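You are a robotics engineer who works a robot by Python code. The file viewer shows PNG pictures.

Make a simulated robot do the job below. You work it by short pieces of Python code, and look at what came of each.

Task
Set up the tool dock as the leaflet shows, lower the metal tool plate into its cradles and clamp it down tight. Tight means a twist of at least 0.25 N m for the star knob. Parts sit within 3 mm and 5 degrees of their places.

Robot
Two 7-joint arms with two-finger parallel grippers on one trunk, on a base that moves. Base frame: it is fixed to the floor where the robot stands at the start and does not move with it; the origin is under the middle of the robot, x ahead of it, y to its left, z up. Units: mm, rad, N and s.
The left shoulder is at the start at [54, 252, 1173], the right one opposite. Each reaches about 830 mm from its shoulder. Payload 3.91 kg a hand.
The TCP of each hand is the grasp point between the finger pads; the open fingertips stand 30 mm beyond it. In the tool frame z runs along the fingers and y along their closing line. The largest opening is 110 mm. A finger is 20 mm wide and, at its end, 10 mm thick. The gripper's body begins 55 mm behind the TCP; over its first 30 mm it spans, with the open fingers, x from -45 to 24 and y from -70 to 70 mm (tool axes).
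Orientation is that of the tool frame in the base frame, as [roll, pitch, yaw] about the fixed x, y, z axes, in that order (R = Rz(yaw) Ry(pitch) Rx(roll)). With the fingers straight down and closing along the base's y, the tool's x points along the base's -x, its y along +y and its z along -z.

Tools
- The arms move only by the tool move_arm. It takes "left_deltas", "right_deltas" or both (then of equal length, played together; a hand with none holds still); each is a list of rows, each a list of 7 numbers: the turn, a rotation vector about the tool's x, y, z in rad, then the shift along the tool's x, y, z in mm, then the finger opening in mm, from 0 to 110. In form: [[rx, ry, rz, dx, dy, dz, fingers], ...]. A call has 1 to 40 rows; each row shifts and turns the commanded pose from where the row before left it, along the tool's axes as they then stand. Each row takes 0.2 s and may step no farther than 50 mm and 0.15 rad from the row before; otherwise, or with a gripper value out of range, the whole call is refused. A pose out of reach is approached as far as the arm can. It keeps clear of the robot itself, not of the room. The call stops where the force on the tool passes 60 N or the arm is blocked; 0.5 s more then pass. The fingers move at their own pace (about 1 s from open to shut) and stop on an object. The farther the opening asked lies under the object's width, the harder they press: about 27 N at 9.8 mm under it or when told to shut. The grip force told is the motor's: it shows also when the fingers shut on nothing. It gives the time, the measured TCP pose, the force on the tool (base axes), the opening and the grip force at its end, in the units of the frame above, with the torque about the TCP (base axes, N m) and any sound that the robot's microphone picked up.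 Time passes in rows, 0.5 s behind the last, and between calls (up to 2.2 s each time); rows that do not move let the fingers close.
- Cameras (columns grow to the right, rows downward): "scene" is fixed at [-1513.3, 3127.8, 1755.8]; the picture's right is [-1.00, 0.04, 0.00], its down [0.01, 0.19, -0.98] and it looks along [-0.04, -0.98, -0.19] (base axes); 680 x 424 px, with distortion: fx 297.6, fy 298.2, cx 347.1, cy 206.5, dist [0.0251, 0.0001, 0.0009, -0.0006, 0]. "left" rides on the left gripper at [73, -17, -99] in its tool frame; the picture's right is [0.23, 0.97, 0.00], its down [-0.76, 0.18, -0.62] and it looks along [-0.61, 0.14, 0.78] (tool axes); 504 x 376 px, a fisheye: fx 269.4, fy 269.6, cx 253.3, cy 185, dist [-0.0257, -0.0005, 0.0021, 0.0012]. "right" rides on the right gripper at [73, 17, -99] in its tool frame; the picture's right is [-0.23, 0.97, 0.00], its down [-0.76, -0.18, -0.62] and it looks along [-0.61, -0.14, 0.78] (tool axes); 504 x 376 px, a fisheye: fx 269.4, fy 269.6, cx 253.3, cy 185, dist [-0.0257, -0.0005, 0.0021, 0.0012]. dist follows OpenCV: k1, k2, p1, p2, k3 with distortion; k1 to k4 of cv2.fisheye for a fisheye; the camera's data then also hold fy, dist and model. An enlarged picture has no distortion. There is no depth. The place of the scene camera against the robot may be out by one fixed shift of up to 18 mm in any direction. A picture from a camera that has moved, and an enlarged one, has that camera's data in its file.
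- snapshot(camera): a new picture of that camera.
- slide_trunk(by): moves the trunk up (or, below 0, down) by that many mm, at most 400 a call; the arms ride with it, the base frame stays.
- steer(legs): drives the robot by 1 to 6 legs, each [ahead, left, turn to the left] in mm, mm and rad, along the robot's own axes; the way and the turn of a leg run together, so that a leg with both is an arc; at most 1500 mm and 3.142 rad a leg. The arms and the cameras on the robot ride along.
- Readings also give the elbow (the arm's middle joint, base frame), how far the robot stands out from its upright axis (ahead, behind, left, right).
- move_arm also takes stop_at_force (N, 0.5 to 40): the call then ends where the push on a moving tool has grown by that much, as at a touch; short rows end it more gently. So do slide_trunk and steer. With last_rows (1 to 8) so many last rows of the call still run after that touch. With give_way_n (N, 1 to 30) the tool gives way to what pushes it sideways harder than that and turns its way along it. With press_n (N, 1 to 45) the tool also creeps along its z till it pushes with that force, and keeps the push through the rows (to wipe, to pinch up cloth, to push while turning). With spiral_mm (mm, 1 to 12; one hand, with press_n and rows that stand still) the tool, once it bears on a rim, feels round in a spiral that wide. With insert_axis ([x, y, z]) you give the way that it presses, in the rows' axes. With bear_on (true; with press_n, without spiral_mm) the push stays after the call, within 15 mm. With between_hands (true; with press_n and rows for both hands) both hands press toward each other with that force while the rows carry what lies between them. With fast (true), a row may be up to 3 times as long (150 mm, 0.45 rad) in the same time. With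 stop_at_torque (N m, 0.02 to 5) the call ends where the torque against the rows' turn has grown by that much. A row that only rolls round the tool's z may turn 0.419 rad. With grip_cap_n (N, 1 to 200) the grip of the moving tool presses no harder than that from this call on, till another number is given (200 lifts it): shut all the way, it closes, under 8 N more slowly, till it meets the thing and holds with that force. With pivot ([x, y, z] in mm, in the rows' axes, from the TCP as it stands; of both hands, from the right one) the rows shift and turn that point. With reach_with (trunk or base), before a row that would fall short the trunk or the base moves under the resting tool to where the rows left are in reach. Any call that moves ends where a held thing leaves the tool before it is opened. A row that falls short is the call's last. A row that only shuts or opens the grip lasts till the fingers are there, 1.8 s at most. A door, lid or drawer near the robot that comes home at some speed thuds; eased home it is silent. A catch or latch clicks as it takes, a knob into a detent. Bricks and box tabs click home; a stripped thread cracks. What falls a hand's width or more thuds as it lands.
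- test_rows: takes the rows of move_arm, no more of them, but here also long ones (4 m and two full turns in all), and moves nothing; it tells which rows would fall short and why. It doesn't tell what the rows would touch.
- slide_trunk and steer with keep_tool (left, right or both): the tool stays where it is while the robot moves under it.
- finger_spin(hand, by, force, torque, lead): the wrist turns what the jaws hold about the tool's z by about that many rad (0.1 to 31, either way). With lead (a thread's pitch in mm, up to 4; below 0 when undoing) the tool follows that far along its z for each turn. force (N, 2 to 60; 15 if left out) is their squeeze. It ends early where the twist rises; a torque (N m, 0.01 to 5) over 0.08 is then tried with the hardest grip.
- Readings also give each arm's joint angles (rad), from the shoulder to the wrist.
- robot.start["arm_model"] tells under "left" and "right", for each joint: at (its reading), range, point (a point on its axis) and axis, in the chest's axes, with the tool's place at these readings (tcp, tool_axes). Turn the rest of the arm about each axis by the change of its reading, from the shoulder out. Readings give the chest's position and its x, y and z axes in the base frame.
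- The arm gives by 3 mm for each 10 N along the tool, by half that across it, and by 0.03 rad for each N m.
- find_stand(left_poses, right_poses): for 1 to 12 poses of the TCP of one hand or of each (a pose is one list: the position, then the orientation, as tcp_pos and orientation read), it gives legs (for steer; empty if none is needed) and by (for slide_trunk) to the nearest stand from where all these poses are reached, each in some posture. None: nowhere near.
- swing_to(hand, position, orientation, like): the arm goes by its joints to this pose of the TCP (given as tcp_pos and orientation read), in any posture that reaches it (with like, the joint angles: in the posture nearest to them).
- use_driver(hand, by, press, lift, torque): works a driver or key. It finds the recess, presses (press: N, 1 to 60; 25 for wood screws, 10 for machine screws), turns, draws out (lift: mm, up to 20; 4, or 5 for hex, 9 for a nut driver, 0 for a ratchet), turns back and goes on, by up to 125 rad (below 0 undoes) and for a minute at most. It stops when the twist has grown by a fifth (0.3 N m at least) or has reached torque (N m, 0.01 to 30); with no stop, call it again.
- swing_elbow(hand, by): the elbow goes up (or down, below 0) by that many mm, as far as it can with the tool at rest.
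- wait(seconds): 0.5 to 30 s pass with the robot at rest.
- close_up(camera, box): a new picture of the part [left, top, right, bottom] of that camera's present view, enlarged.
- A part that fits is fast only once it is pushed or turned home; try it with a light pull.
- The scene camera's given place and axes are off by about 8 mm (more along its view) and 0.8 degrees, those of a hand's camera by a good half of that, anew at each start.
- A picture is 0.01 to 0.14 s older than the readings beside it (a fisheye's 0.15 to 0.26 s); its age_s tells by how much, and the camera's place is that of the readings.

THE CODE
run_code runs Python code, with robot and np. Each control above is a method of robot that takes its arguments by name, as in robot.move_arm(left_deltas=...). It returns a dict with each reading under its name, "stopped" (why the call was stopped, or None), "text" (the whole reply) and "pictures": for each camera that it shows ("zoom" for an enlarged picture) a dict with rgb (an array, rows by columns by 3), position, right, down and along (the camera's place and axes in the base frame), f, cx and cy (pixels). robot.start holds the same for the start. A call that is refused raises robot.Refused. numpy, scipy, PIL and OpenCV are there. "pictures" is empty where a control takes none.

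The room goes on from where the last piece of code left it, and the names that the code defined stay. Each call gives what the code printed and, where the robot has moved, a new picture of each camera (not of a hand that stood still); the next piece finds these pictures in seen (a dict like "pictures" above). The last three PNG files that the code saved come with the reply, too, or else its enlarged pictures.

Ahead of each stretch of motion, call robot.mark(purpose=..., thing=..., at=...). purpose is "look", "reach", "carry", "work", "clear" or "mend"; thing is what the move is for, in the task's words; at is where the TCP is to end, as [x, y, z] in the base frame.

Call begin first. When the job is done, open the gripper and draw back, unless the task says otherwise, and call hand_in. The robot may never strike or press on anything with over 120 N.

Request:
begin()

```text
The code runs in /workdir/runs/start0.
time_s: 0.0
left_tcp_pos: [352.6, 96.9, 1395.8]
left_orientation: [3.141, -0.001, 3.14]
left_ft_force: [0.2, 0.1, 0.1]
left_torque: [0.04, 0.03, -0.02]
left_finger_gap: 110.0
left_gripper_force: 0.1
left_joint angles: [2.927, 0.361, -1.581, 1.375, -0.698, 2.011, -1.925]
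left_elbow: [239.5, 341.5, 1436.1]
right_tcp_pos: [306.0, -199.6, 1367.7]
right_orientation: [-3.141, 0.001, -3.14]
right_ft_force: [-0.6, 0.5, 0.1]
right_torque: [-0.01, -0.01, 0.01]
right_finger_gap: 110.0
right_gripper_force: 0.1
right_joint angles: [0.222, 2.527, 1.014, 1.723, -0.489, 1.834, -2.213]
right_elbow: [117.2, -424.0, 1453.7]
trunk travel left (down, up): [-433.0, 82.0]
robot x, y, heading: [1.5, -1.6, 0.001]
stands out: [399.0, 280.0, 408.0, 502.0]
chest position: [36.3, -1.3, 1180.9]
chest axes: [[0.9199, 0.0, -0.3922], [0.0, 1.0, 0.0], [0.3922, 0.0, 0.9199]]
at 0 s; pictures: scene, right, left
```

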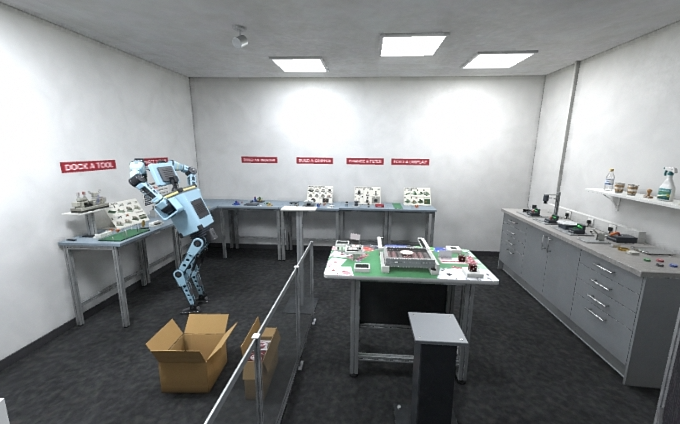

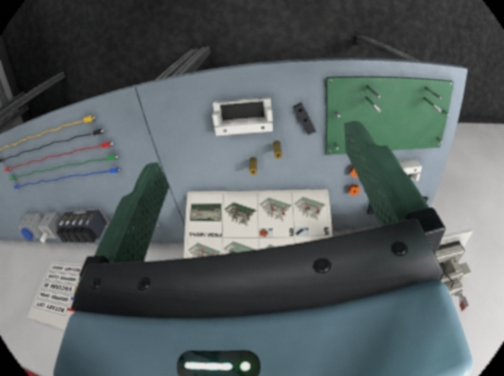

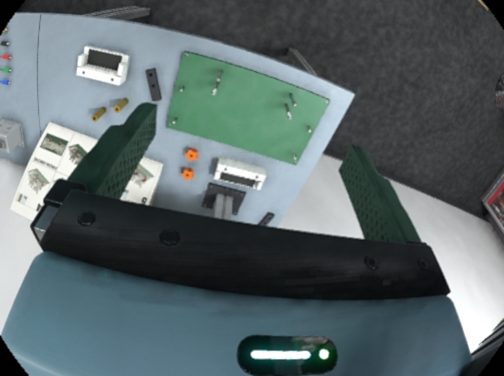

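```python
import json
print(robot.start.keys())
for k,v in robot.start['pictures'].items():
    print(k,{a:(b if a!='rgb' else b.shape) for a,b in v.items()})
print(robot.start['arm_model'])
r=robot.close_up(camera='scene',box=[50,170,170,260])
r=robot.close_up(camera='right',box=[175,175,345,275])
r=robot.close_up(camera='left',box=[150,40,350,230])
```

```text
dict_keys(['stopped', 'text', 'time_s', 'left_tcp_pos', 'left_orientation', 'left_ft_force', 'left_torque', 'left_finger_gap', 'left_gripper_force', 'left_joint angles', 'left_elbow', 'right_tcp_pos', 'right_orientation', 'right_ft_force', 'right_torque', 'right_finger_gap', 'right_gripper_force', 'right_joint angles', 'right_elbow', 'trunk travel left (down, up)', 'robot x, y, heading', 'stands out', 'chest position', 'chest axes', 'pictures', 'arm_model'])
scene {'position': array([-1513.3,  3127.8,  1755.8]), 'right': array([-0.9993,  0.0377,  0.    ]), 'down': array([ 0.0073,  0.1947, -0.9808]), 'along': array([-0.0369, -0.9801, -0.1949]), 'f': 297.6, 'cx': 347.1, 'cy': 206.5, 'fy': 298.2, 'dist': array([ 0.0251,  0.0001,  0.0009, -0.0006,  0.    ]), 'model': 'radial', 'age_s': 0.057, 'rgb': (424, 680, 3)}
right {'position': array([ 233.6, -183.4, 1468.4]), 'right': array([2.275e-01, 9.738e-01, 9.000e-04]), 'down': array([ 0.7611, -0.1783,  0.6237]), 'along': array([ 0.6075, -0.1412, -0.7817]), 'f': 269.4, 'cx': 253.3, 'cy': 185.0, 'fy': 269.6, 'dist': array([-0.0257, -0.0005,  0.0021,  0.0012]), 'model': 'fisheye', 'age_s': 0.234, 'rgb': (376, 504, 3)}
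left {'position': array([ 277.1,   79.1, 1493.9]), 'right': array([-0.2261,  0.974 ,  0.0014]), 'down': array([0.7616, 0.176 , 0.6238]), 'along': array([ 0.6073,  0.1421, -0.7816]), 'f': 269.4, 'cx': 253.3, 'cy': 185.0, 'fy': 269.6, 'dist': array([-0.0257, -0.0005,  0.0021,  0.0012]), 'model': 'fisheye', 'age_s': 0.175, 'rgb': (376, 504, 3)}
{'left': {'at': [2.92692, 0.36181, -1.58074, 1.37602, -0.69848, 2.0101, -1.9258], 'range': [[-1.15192, 2.96706], [-0.40143, 2.56563], [-2.56563, 2.56563], [0.03491, 2.51327], [-2.86234, 2.86234], [-2.00713, 2.00713], [-3.00197, 3.00197]], 'point': [[20.0, 182.0, 0.0], [20.0, 252.0, 0.0], [39.9, 287.3, 91.2], [88.9, 341.7, 314.4], [106.2, 274.1, 389.8], [131.7, 96.7, 497.2], [153.3, 96.8, 446.6]], 'axis': [[0.0, -1.0, 0.0], [-0.977, 0.0, 0.213], [-0.1992, -0.3539, -0.9138], [0.9762, 0.0094, -0.2165], [-0.1221, 0.8491, -0.514], [0.8627, 0.3468, 0.3679], [-0.3921, -0.0005, 0.9199]], 'slides': [False, False, False, False, False, False, False], 'tcp': [206.3, 96.8, 322.4], 'tool_axes': [[-0.9199, 0.0009, -0.3921], [0.0006, 1.0, 0.0008], [0.3921, 0.0005, -0.9199]]}, 'right': {'at': [0.22131, 2.52724, 1.01439, 1.72281, -0.48817, 1.83347, -2.21325], 'range': [[-1.15192, 2.96706], [-0.40143, 2.56563], [-2.56563, 2.56563], [0.03491, 2.51327], [-2.86234, 2.86234], [-2.00713, 2.00713], [-3.00197, 3.00197]], 'point': [[20.0, -182.0, 0.0], [20.0, -252.0, 0.0], [2.1, -309.5, 79.6], [-27.5, -423.0, 283.1], [11.4, -360.9, 355.3], [101.3, -199.4, 452.6], [122.9, -199.4, 402.0]], 'axis': [[0.0, -1.0, 0.0], [-0.9756, 0.0, -0.2195], [-0.1794, -0.5764, 0.7973], [-0.8952, 0.4316, 0.1107], [0.4304, 0.7732, 0.4658], [-0.7365, 0.5991, -0.3141], [0.3922, 0.0, -0.9199]], 'slides': [False, False, False, False, False, False, False], 'tcp': [175.8, -199.4, 277.8],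 'tool_axes': [[-0.9199, -0.0001, -0.3922], [-0.0001, 1.0, 0.0], [0.3922, 0.0, -0.9199]]}}
at 0 s; pictures: 002_zoom.png, 003_zoom.png, 004_zoom.png
```

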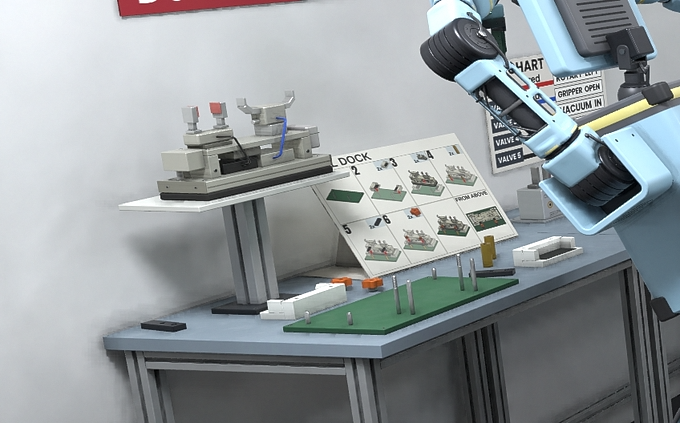

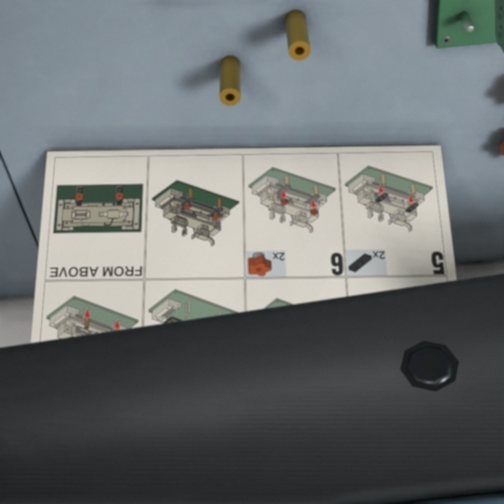

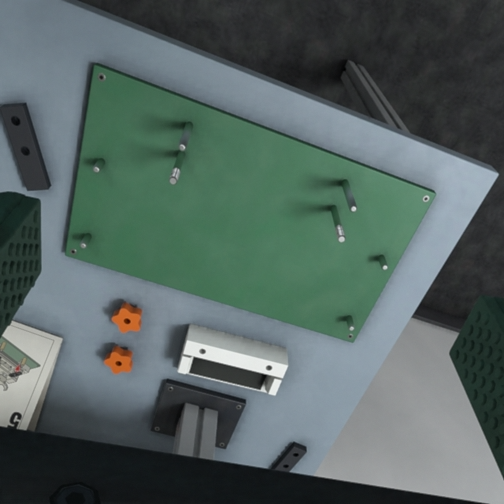

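```python
from PIL import Image
import cv2
def save(img,name,scale=1,rot=0):
    a=img['rgb'] if isinstance(img,dict) else img
    a=np.asarray(a).astype(np.uint8)
    if rot: a=np.ascontiguousarray(np.rot90(a,rot))
    if scale!=1: a=cv2.resize(a,None,fx=scale,fy=scale,interpolation=cv2.INTER_CUBIC)
    Image.fromarray(a).save(name)
r=robot.close_up(camera='scene',box=[102,195,146,232])
print({a:(b if a!='rgb' else b.shape) for a,b in r['pictures']['zoom'].items()})
save(r['pictures']['zoom'],'a.png',2)
r=robot.close_up(camera='right',box=[255,190,335,240])
save(r['pictures']['zoom'],'b.png',2,2)
r=robot.close_up(camera='right',box=[182,190,262,260])
save(r['pictures']['zoom'],'c.png',2,2)
```

```text
{'position': array([-1513.3,  3127.8,  1755.8]), 'right': array([-0.9993,  0.0377,  0.    ]), 'down': array([ 0.0073,  0.1947, -0.9808]), 'along': array([-0.0369, -0.9801, -0.1949]), 'f': 3457.0, 'cx': 2891.2, 'cy': 133.1, 'age_s': 0.057, 'rgb': (423, 680, 3)}
at 0 s; pictures: a.png, b.png, c.png
```

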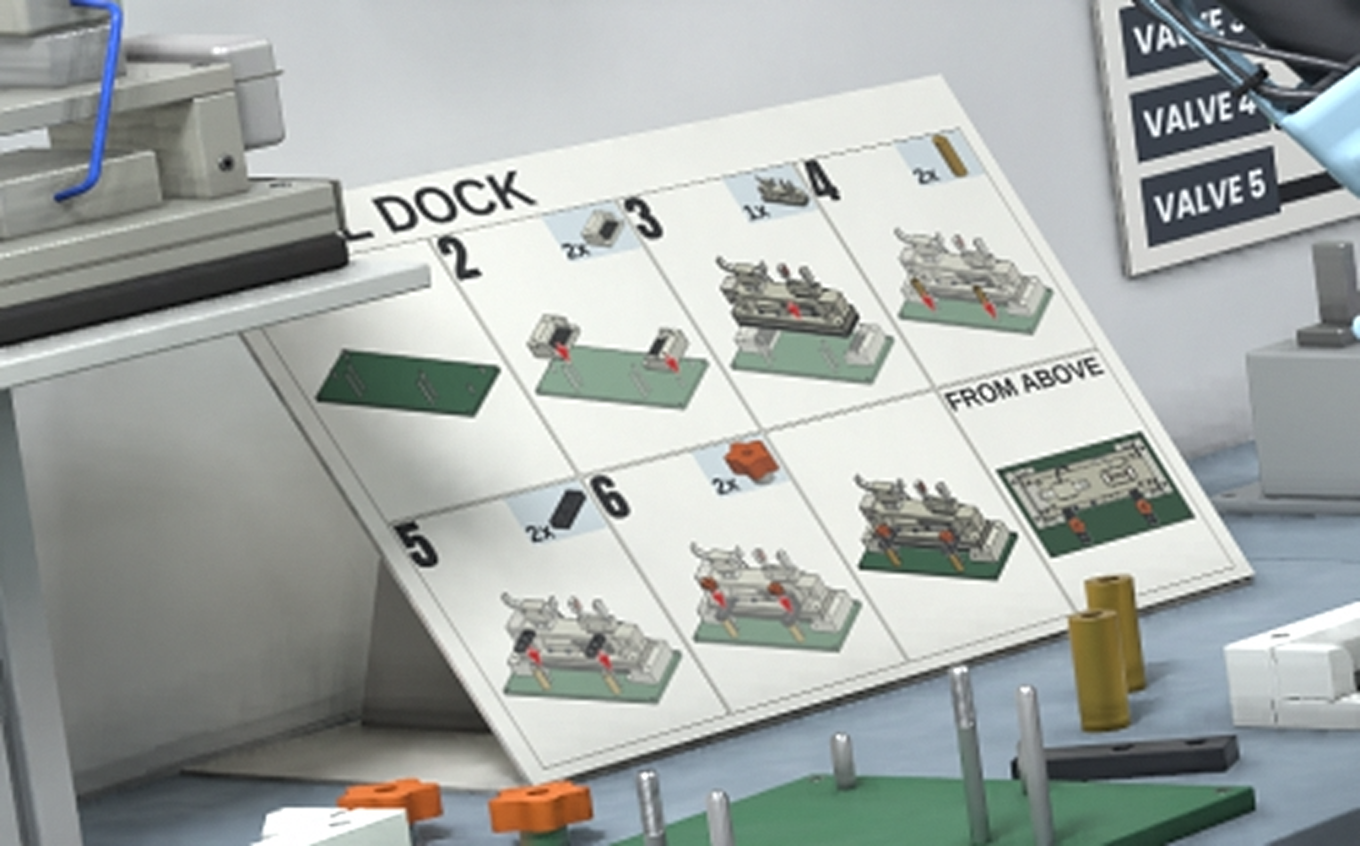

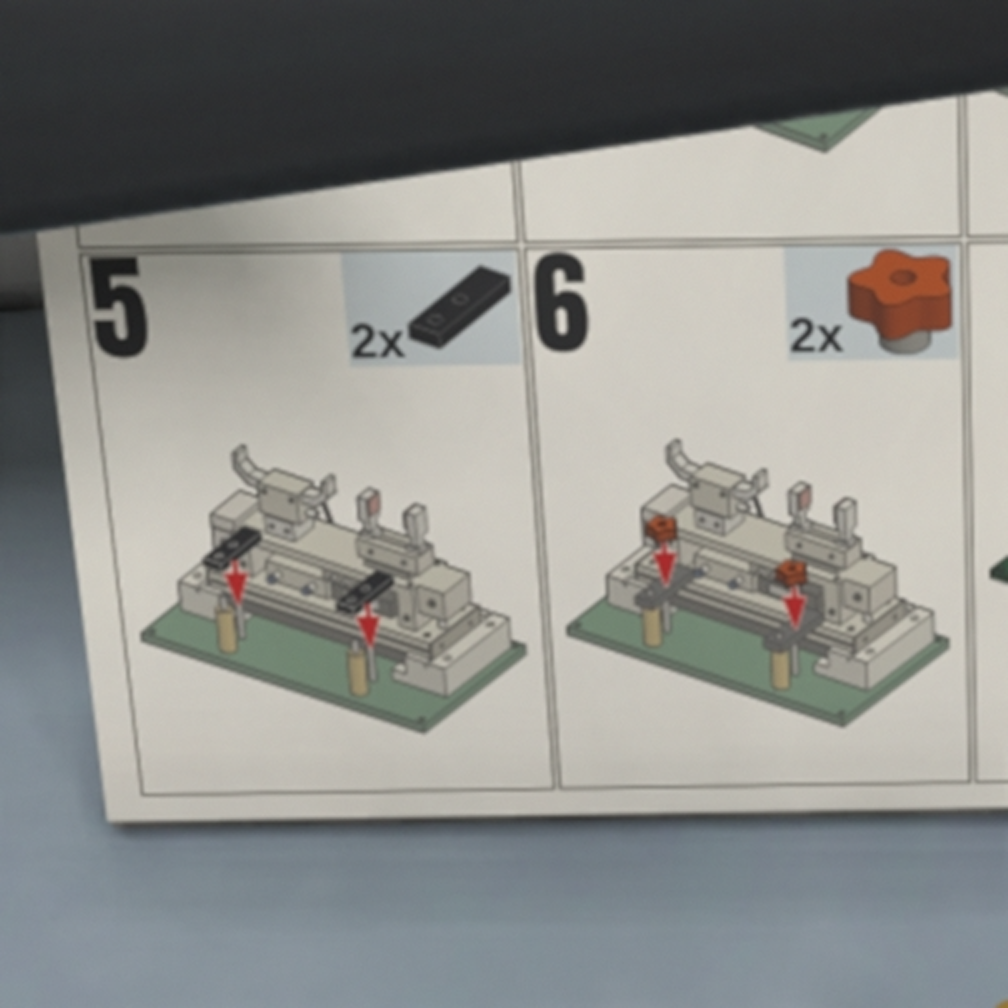

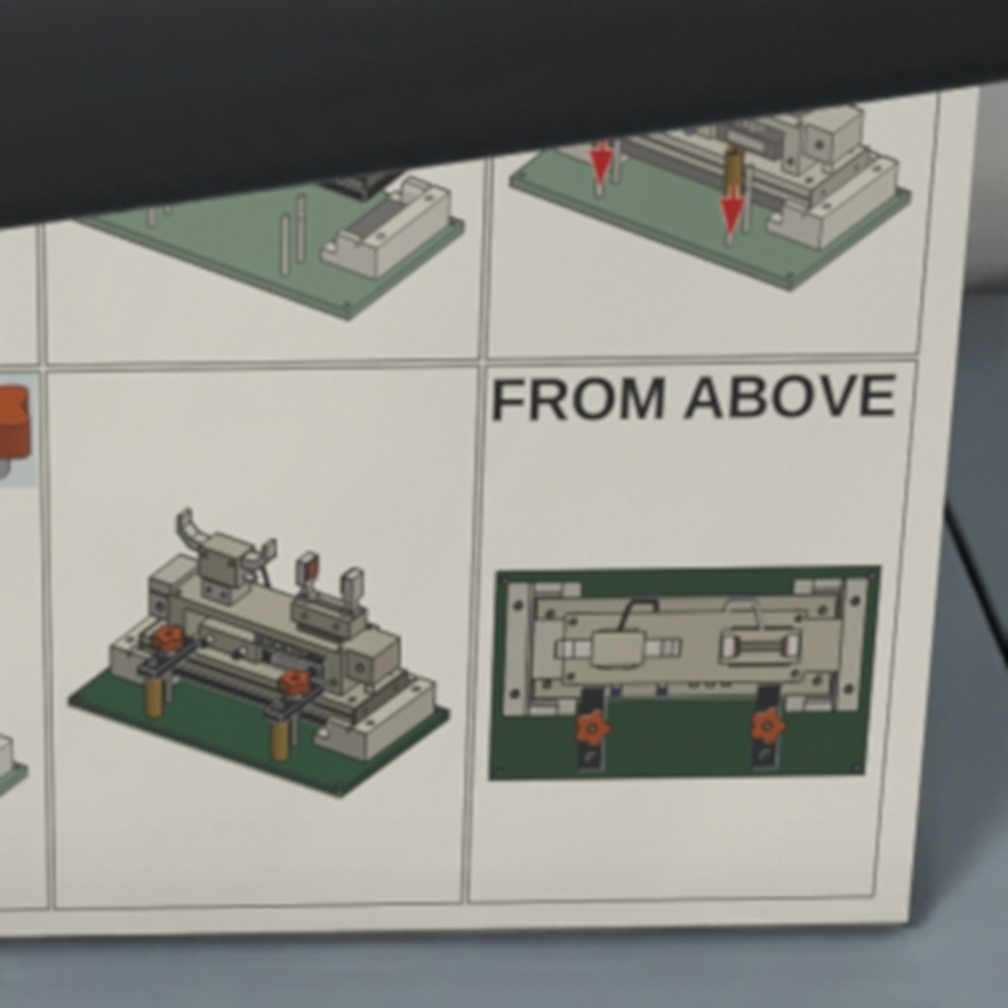

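```python
r=robot.close_up(camera='scene',box=[68,182,116,212])
save(r['pictures']['zoom'],'a.png',2)
zs_tool=r['pictures']['zoom']
r=robot.close_up(camera='scene',box=[112,198,140,216])
save(r['pictures']['zoom'],'b.png',2)
r=robot.close_up(camera='right',box=[420,215,500,315])
save(r['pictures']['zoom'],'c.png',2,2)
```

```text
at 0 s; pictures: a.png, b.png, c.png
```

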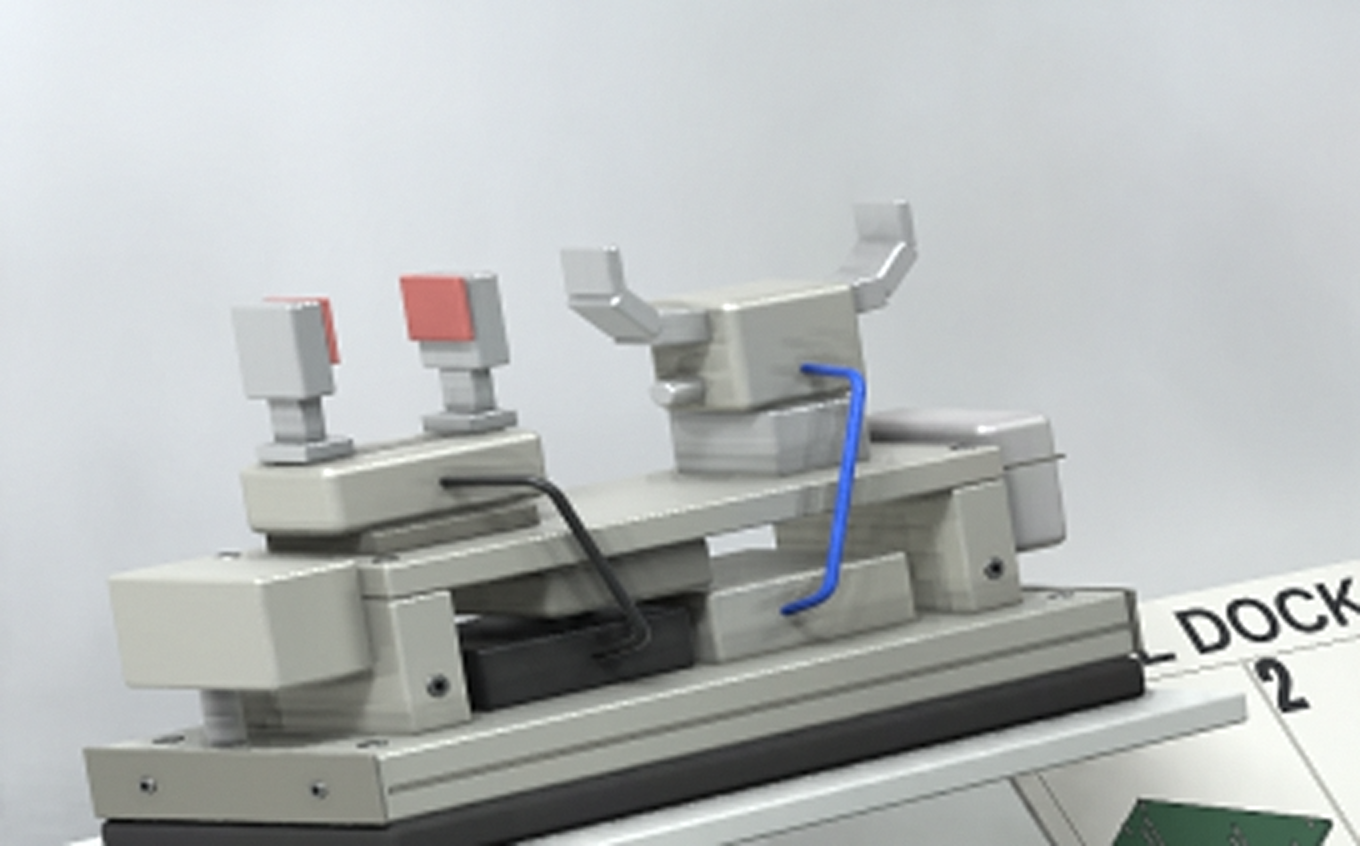

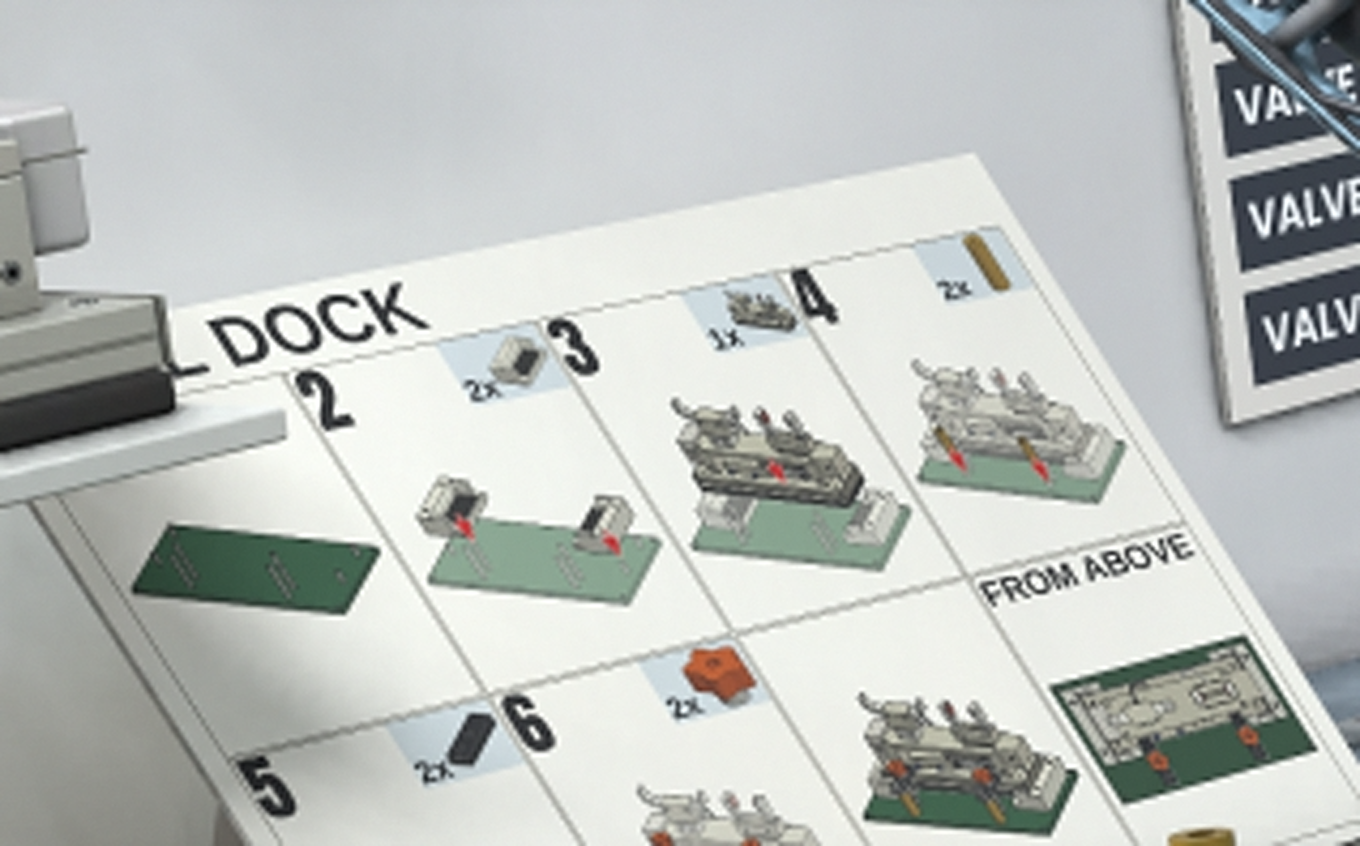

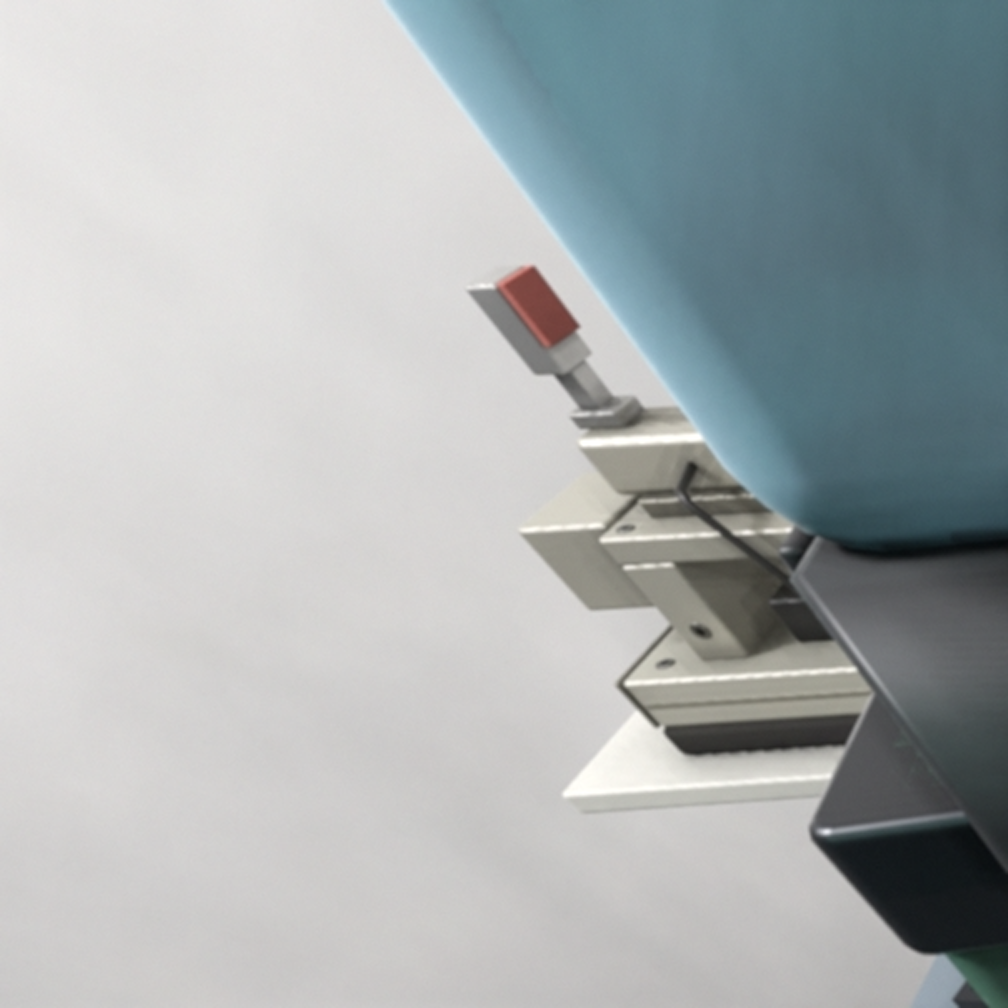

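```python
from scipy.spatial.transform import Rotation as Rot
from scipy.optimize import least_squares
Z={}
def zoom(cam,box,key):
    r=robot.close_up(camera=cam,box=[int(round(b)) for b in box]); p=r['pictures']['zoom']; p['cam']=cam
    Z[key]=p; return p
def ray(p,u,v):
    if p.get('model')=='fisheye':
        K=np.array([[p['f'],0,p['cx']],[0,p['fy'],p['cy']],[0,0,1.]])
        x,y=cv2.fisheye.undistortPoints(np.array([[[u,v]]],float),K,np.array(p['dist'],float))[0,0]
    elif p.get('model')=='radial':
        K=np.array([[p['f'],0,p['cx']],[0,p['fy'],p['cy']],[0,0,1.]])
        x,y=cv2.undistortPoints(np.array([[[u,v]]],float),K,np.array(p['dist'],float))[0,0]
    else:
        x=(u-p['cx'])/p['f']; y=(v-p['cy'])/p.get('fy',p['f'])
    d=x*np.array(p['right'])+y*np.array(p['down'])+np.array(p['along'])
    return np.array(p['position'],float),d/np.linalg.norm(d)
def proj(p,P):
    q=np.array(P,float)-p['position']; c=np.array([q@p['right'],q@p['down'],q@p['along']])
    if p.get('model')=='fisheye':
        rr=np.hypot(c[0],c[1]); th=np.arctan2(rr,c[2]); k=p['dist']
        td=th*(1+k[0]*th**2+k[1]*th**4+k[2]*th**6+k[3]*th**8)
        return np.array([p['cx']+p['f']*td*c[0]/max(rr,1e-9),p['cy']+p['fy']*td*c[1]/max(rr,1e-9)])
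    if p.get('model')=='radial':
        K=np.array([[p['f'],0,p['cx']],[0,p['fy'],p['cy']],[0,0,1.]])
        return cv2.projectPoints(c[None],np.zeros(3),np.zeros(3),K,np.array(p['dist'],float))[0][0,0]
    return np.array([p['cx']+p['f']*c[0]/c[2],p['cy']+p.get('fy',p['f'])*c[1]/c[2]])
def onz(p,u,v,z):
    o,d=ray(p,u,v); return o+d*(z-o[2])/d[2]
def tri(*obs):
    A=np.zeros((3,3));b=np.zeros(3);L=[]
    for p,u,v in obs:
        o,d=ray(p,u,v);M=np.eye(3)-np.outer(d,d);A+=M;b+=M@o;L.append((o,M))
    X=np.linalg.solve(A,b)
    return X,[round(float(np.linalg.norm(M@(X-o))),1) for o,M in L]
np.set_printoptions(precision=1,suppress=True,linewidth=160)
p=zoom('left',[160,45,335,175],'L0_base'); save(p,'a.png',2);print({a:(b if a!='rgb' else b.shape) for a,b in p.items()})
p=zoom('right',[320,65,460,170],'R0_base'); save(p,'b.png',2);print({a:(b if a!='rgb' else b.shape) for a,b in p.items()})
p=zoom('scene',[88,212,146,248],'S0_base'); save(p,'c.png',2)
```

```text
{'position': array([ 277.1,   79.1, 1493.9]), 'right': array([-0.2,  1. ,  0. ]), 'down': array([0.8, 0.2, 0.6]), 'along': array([ 0.6,  0.1, -0.8]), 'f': 667.6, 'cx': 270.0, 'cy': 466.9, 'age_s': 0.175, 'rgb': (504, 504, 3), 'cam': 'left'}
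{'position': array([ 233.6, -183.4, 1468.4]), 'right': array([0.2, 1. , 0. ]), 'down': array([ 0.8, -0.2,  0.6]), 'along': array([ 0.6, -0.1, -0.8]), 'f': 594.7, 'cx': -150.8, 'cy': 458.6, 'age_s': 0.234, 'rgb': (504, 504, 3), 'cam': 'right'}
at 0 s; pictures: a.png, b.png, c.png
```

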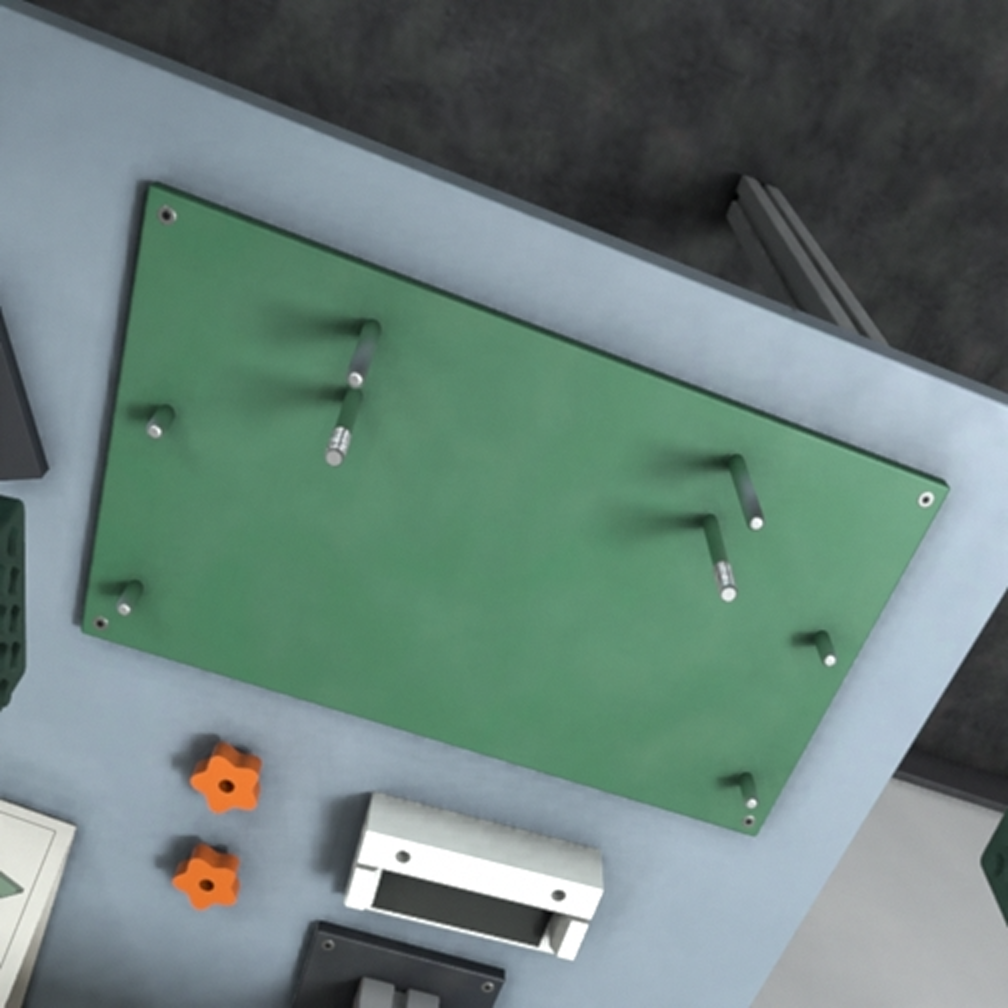

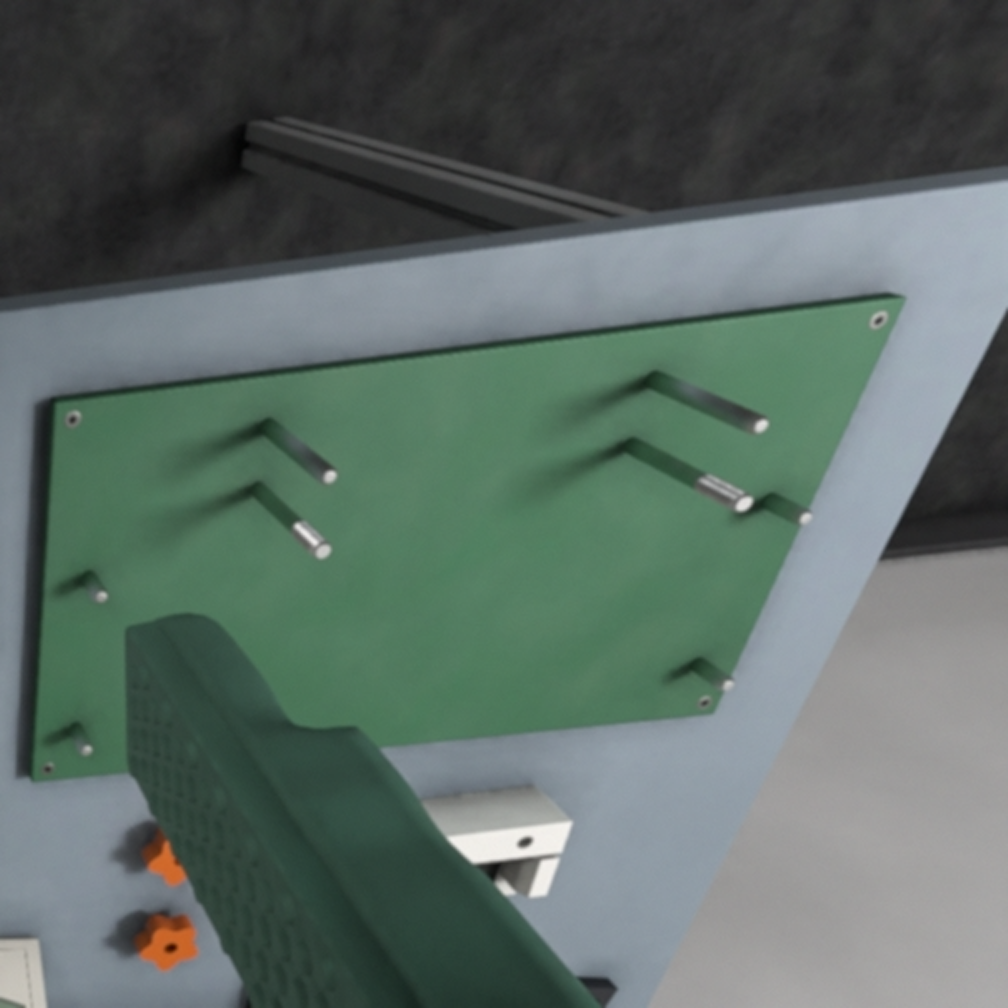

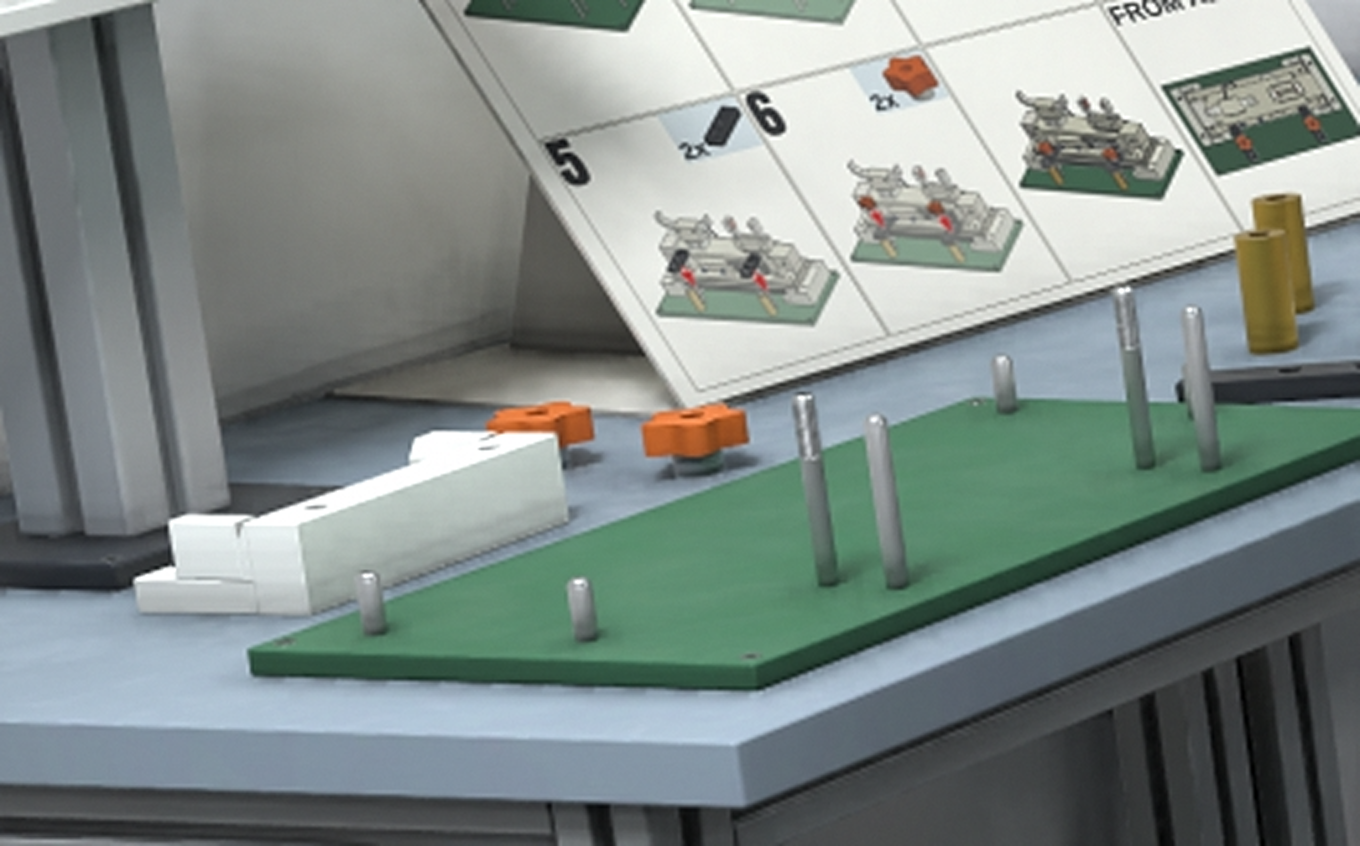

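```python
def o2(key,U,V,s=2): return (Z[key],(U+0.5)/s-0.5,(V+0.5)/s-0.5)
OBS={
'scr_FR':{'L0_base':(167,215),'R0_base':(73,418)},
'scr_FL':{'L0_base':(926,499),'R0_base':(878,320),'S0_base':(750,656)},
'scr_BR':{'L0_base':(100,623),'R0_base':(48,768),'S0_base':(976,402)},
'scr_BL':{'L0_base':(749,821),'R0_base':(704,702),'S0_base':(286,641)},
'pinR':{'L0_base':(356,380),'R0_base':(330,476),'S0_base':(1192,308)},
'studR':{'L0_base':(334,457),'R0_base':(323,550),'S0_base':(1123,288)},
'pinL':{'L0_base':(756,523),'R0_base':(761,425),'S0_base':(876,416)},
'studL':{'L0_base':(728,594),'R0_base':(744,503),'S0_base':(804,395)},
'dowRF':{'L0_base':(154,431),'R0_base':(101,596)},
'dowRB':{'L0_base':(124,608),'R0_base':(86,749),'S0_base':(1002,356)},
'dowLF':{'L0_base':(830,660),'R0_base':(805,518),'S0_base':(580,579)},
'dowLB':{'L0_base':(752,804),'R0_base':(728,685),'S0_base':(368,573)},
'knobB':{'L0_base':(207,885),'R0_base':(171,947),'S0_base':(538,411)},
'crL_h1':{'L0_base':(558,895),'R0_base':(525,842),'S0_base':(315,507)},
}
for k,v in OBS.items():
    print(k,tri(*[o2(a,*b) for a,b in v.items() if a[0]!='S']),tri(*[o2(a,*b) for a,b in v.items()]))
p=zoom('left',[65,35,170,130],'L0_parts'); save(p,'a.png',2)
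p=zoom('right',[205,85,325,185],'R0_parts'); save(p,'b.png',2)
p=zoom('left',[175,140,285,230],'L0_parts2'); save(p,'c.png',2)
```

```text
scr_FR (array([427.8, -46.8, 880.6]), [8.0, 8.0]) (array([427.8, -46.8, 880.6]), [8.0, 8.0])
scr_FL (array([466.2, 304.2, 885.1]), [7.4, 7.4]) (array([483. , 317.9, 881.9]), [23.9, 10.3, 33.2])
scr_BR (array([617.5, -68.7, 883.9]), [7.9, 7.9]) (array([636.6, -60.9, 884.3]), [25.7, 11.6, 36.1])
scr_BL (array([656.8, 282.5, 884. ]), [7.8, 7.8]) (array([680.1, 298.1, 878.2]), [25.8, 9.5, 34.8])
pinR (array([453. ,  42.9, 951.4]), [7.7, 7.7]) (array([465.8,  50.3, 959. ]), [22.6, 12.0, 32.4])
studR (array([481.7,  39.1, 960.1]), [7.8, 7.8]) (array([495.7,  46.9, 966. ]), [23.4, 11.8, 33.3])
pinL (array([470.9, 213.7, 954.3]), [7.3, 7.3]) (array([486.4, 224.2, 955.3]), [23.3, 10.5, 32.6])
studL (array([500.4, 210.2, 962.4]), [7.3, 7.3]) (array([516.7, 221.2, 962.6]), [23.6, 10.2, 32.7])
dowRF (array([508. , -42.5, 906.6]), [7.9, 7.9]) (array([508. , -42.5, 906.6]), [7.9, 7.9])
dowRB (array([595. , -52.5, 906.4]), [8.0, 8.0]) (array([611.8, -44.6, 909.8]), [25.1, 11.9, 35.6])
dowLF (array([543.6, 282.2, 908.7]), [7.5, 7.5]) (array([562.3, 296. , 905.5]), [24.4, 9.8, 33.4])
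dowLB (array([631.2, 272.5, 908.3]), [7.5, 7.5]) (array([653. , 287.1, 903.7]), [25.0, 9.4, 33.9])
knobB (array([758.1,  -3.3, 896.9]), [7.7, 7.7]) (array([783.7,   5. , 893.4]), [26.8, 10.5, 36.9])
crL_h1 (array([710.9, 187.1, 910.6]), [7.9, 7.9]) (array([736.4, 200.5, 905.2]), [26.4, 9.4, 35.5])
at 0 s; pictures: a.png, b.png, c.png
```

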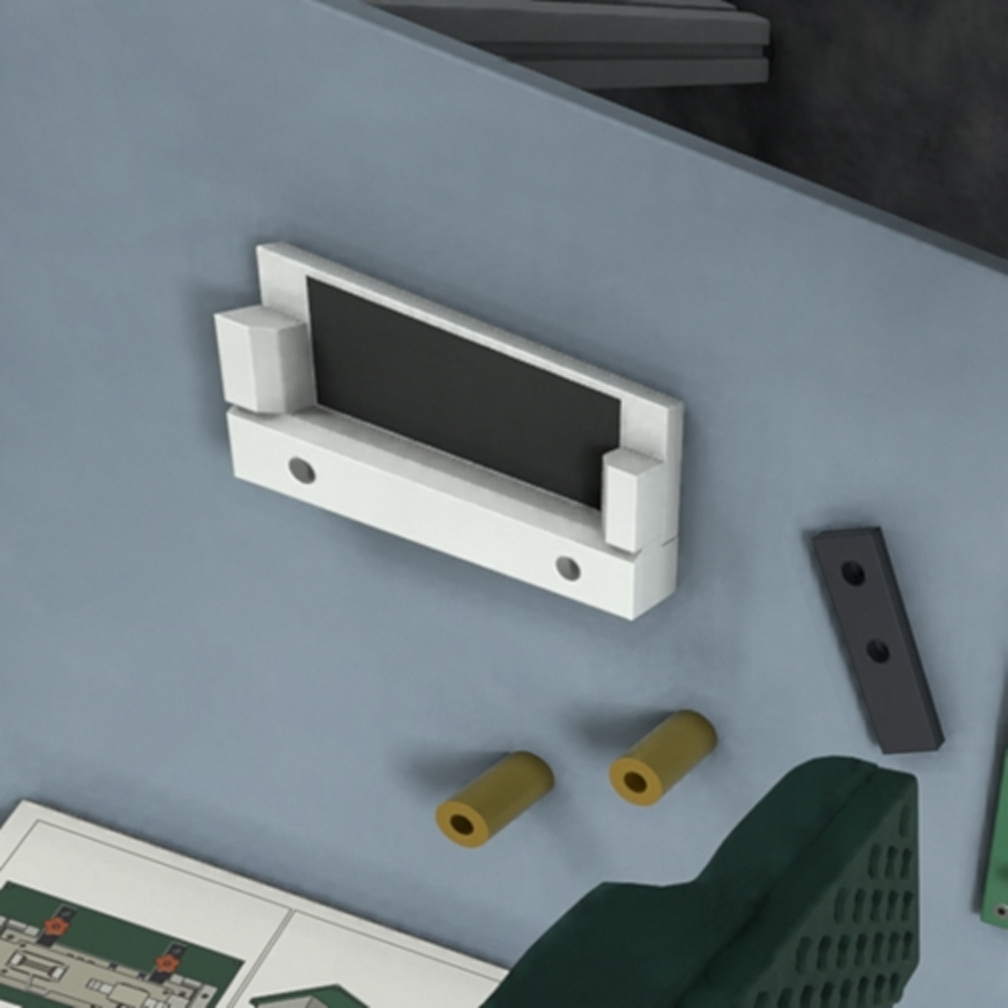

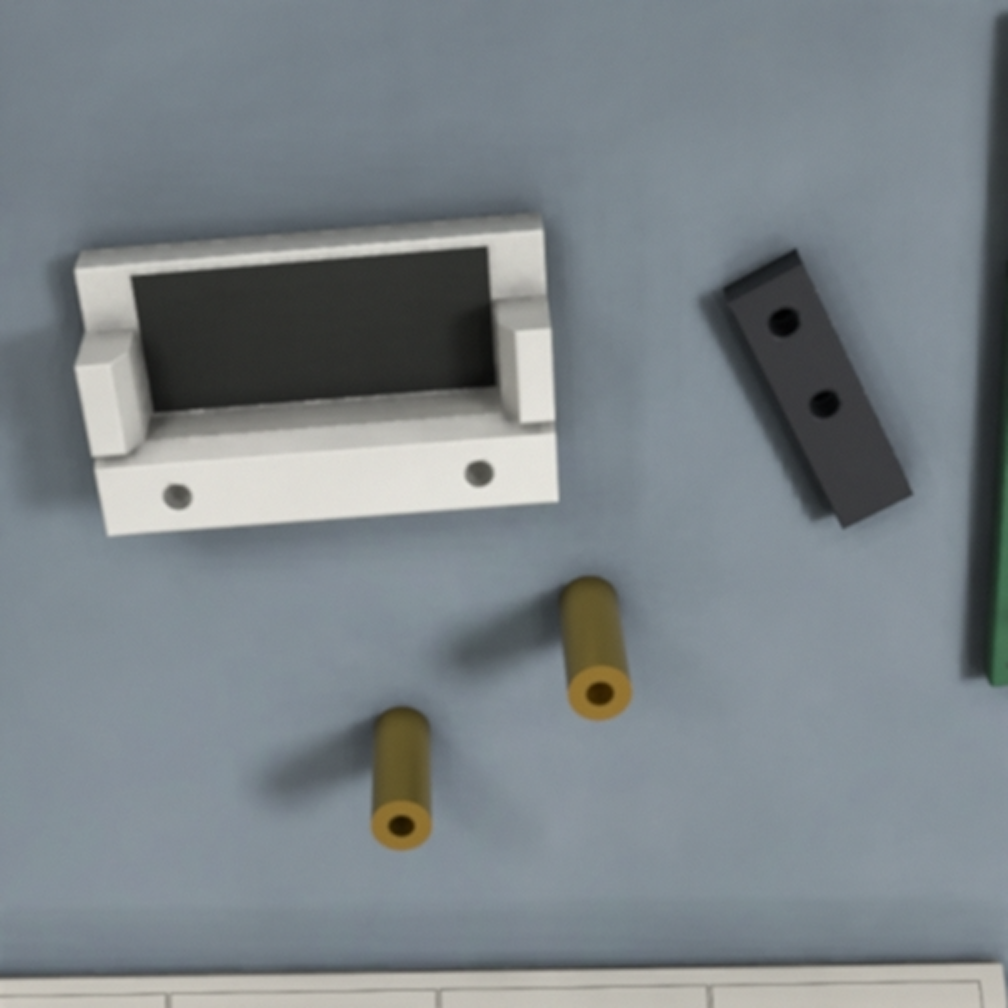

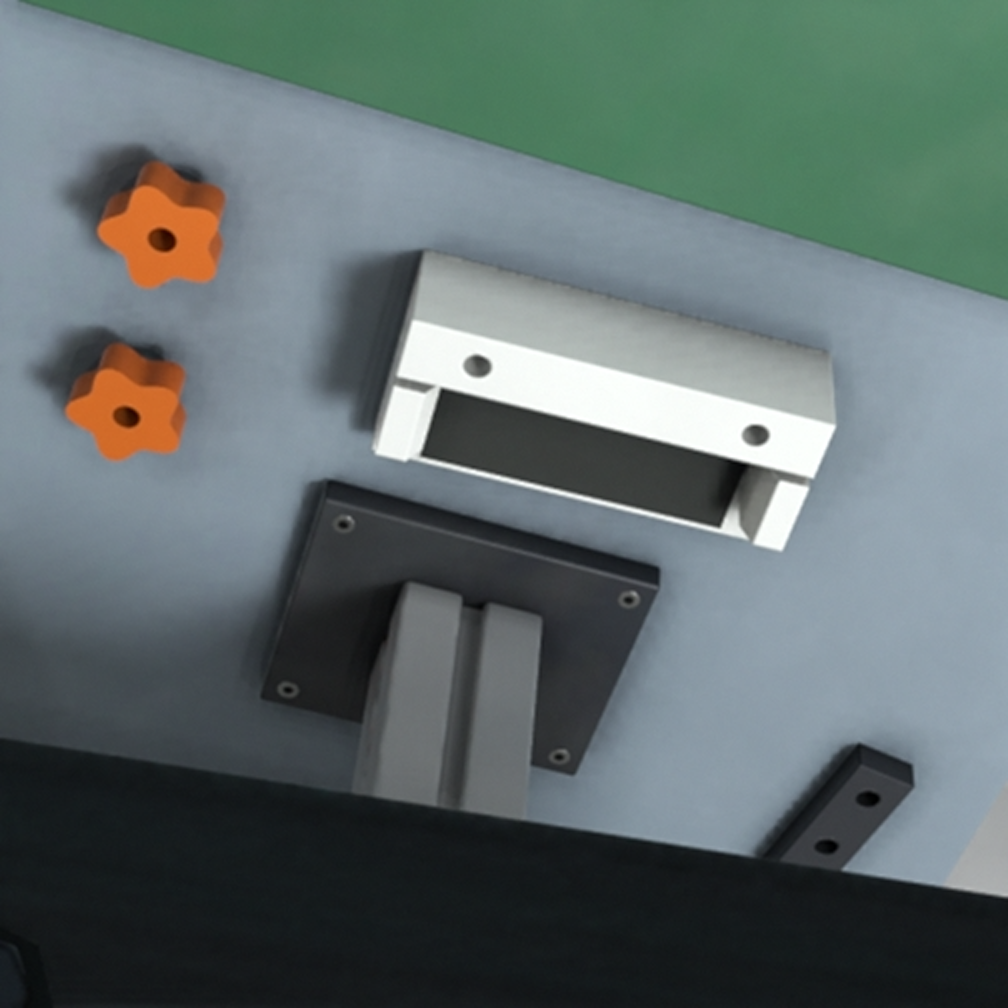

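```python
p=zoom('scene',[50,150,240,335],'S0_robot'); save(p,'a.png',2)
p=zoom('scene',[55,185,125,255],'S0_stand'); save(p,'b.png',2)
p=zoom('scene',[125,205,175,240],'S0_right'); save(p,'c.png',2)
def Rm(o): return Rot.from_euler('xyz',o).as_matrix()
for h in ('left','right'):
    R=Rm(robot.start[h+'_orientation']); t=np.array(robot.start[h+'_tcp_pos']); q=robot.start['pictures'][h]
    print(h,R.T@(q['position']-t), np.round(R.T@np.array([q['right'],q['down'],q['along']]).T*1000,1))
```

```text
left [ 75.6 -17.9 -98. ] [[ 227.7 -760.7 -607.9]
 [ 973.6  177.6  142.6]
 [  -0.6 -624.5  781.1]]
right [  72.3   16.3 -100.8] [[-229.1 -761.4 -606.5]
 [ 973.4 -179.9 -141.7]
 [  -1.2 -622.8  782.4]]
at 0 s; pictures: a.png, b.png, c.png
```

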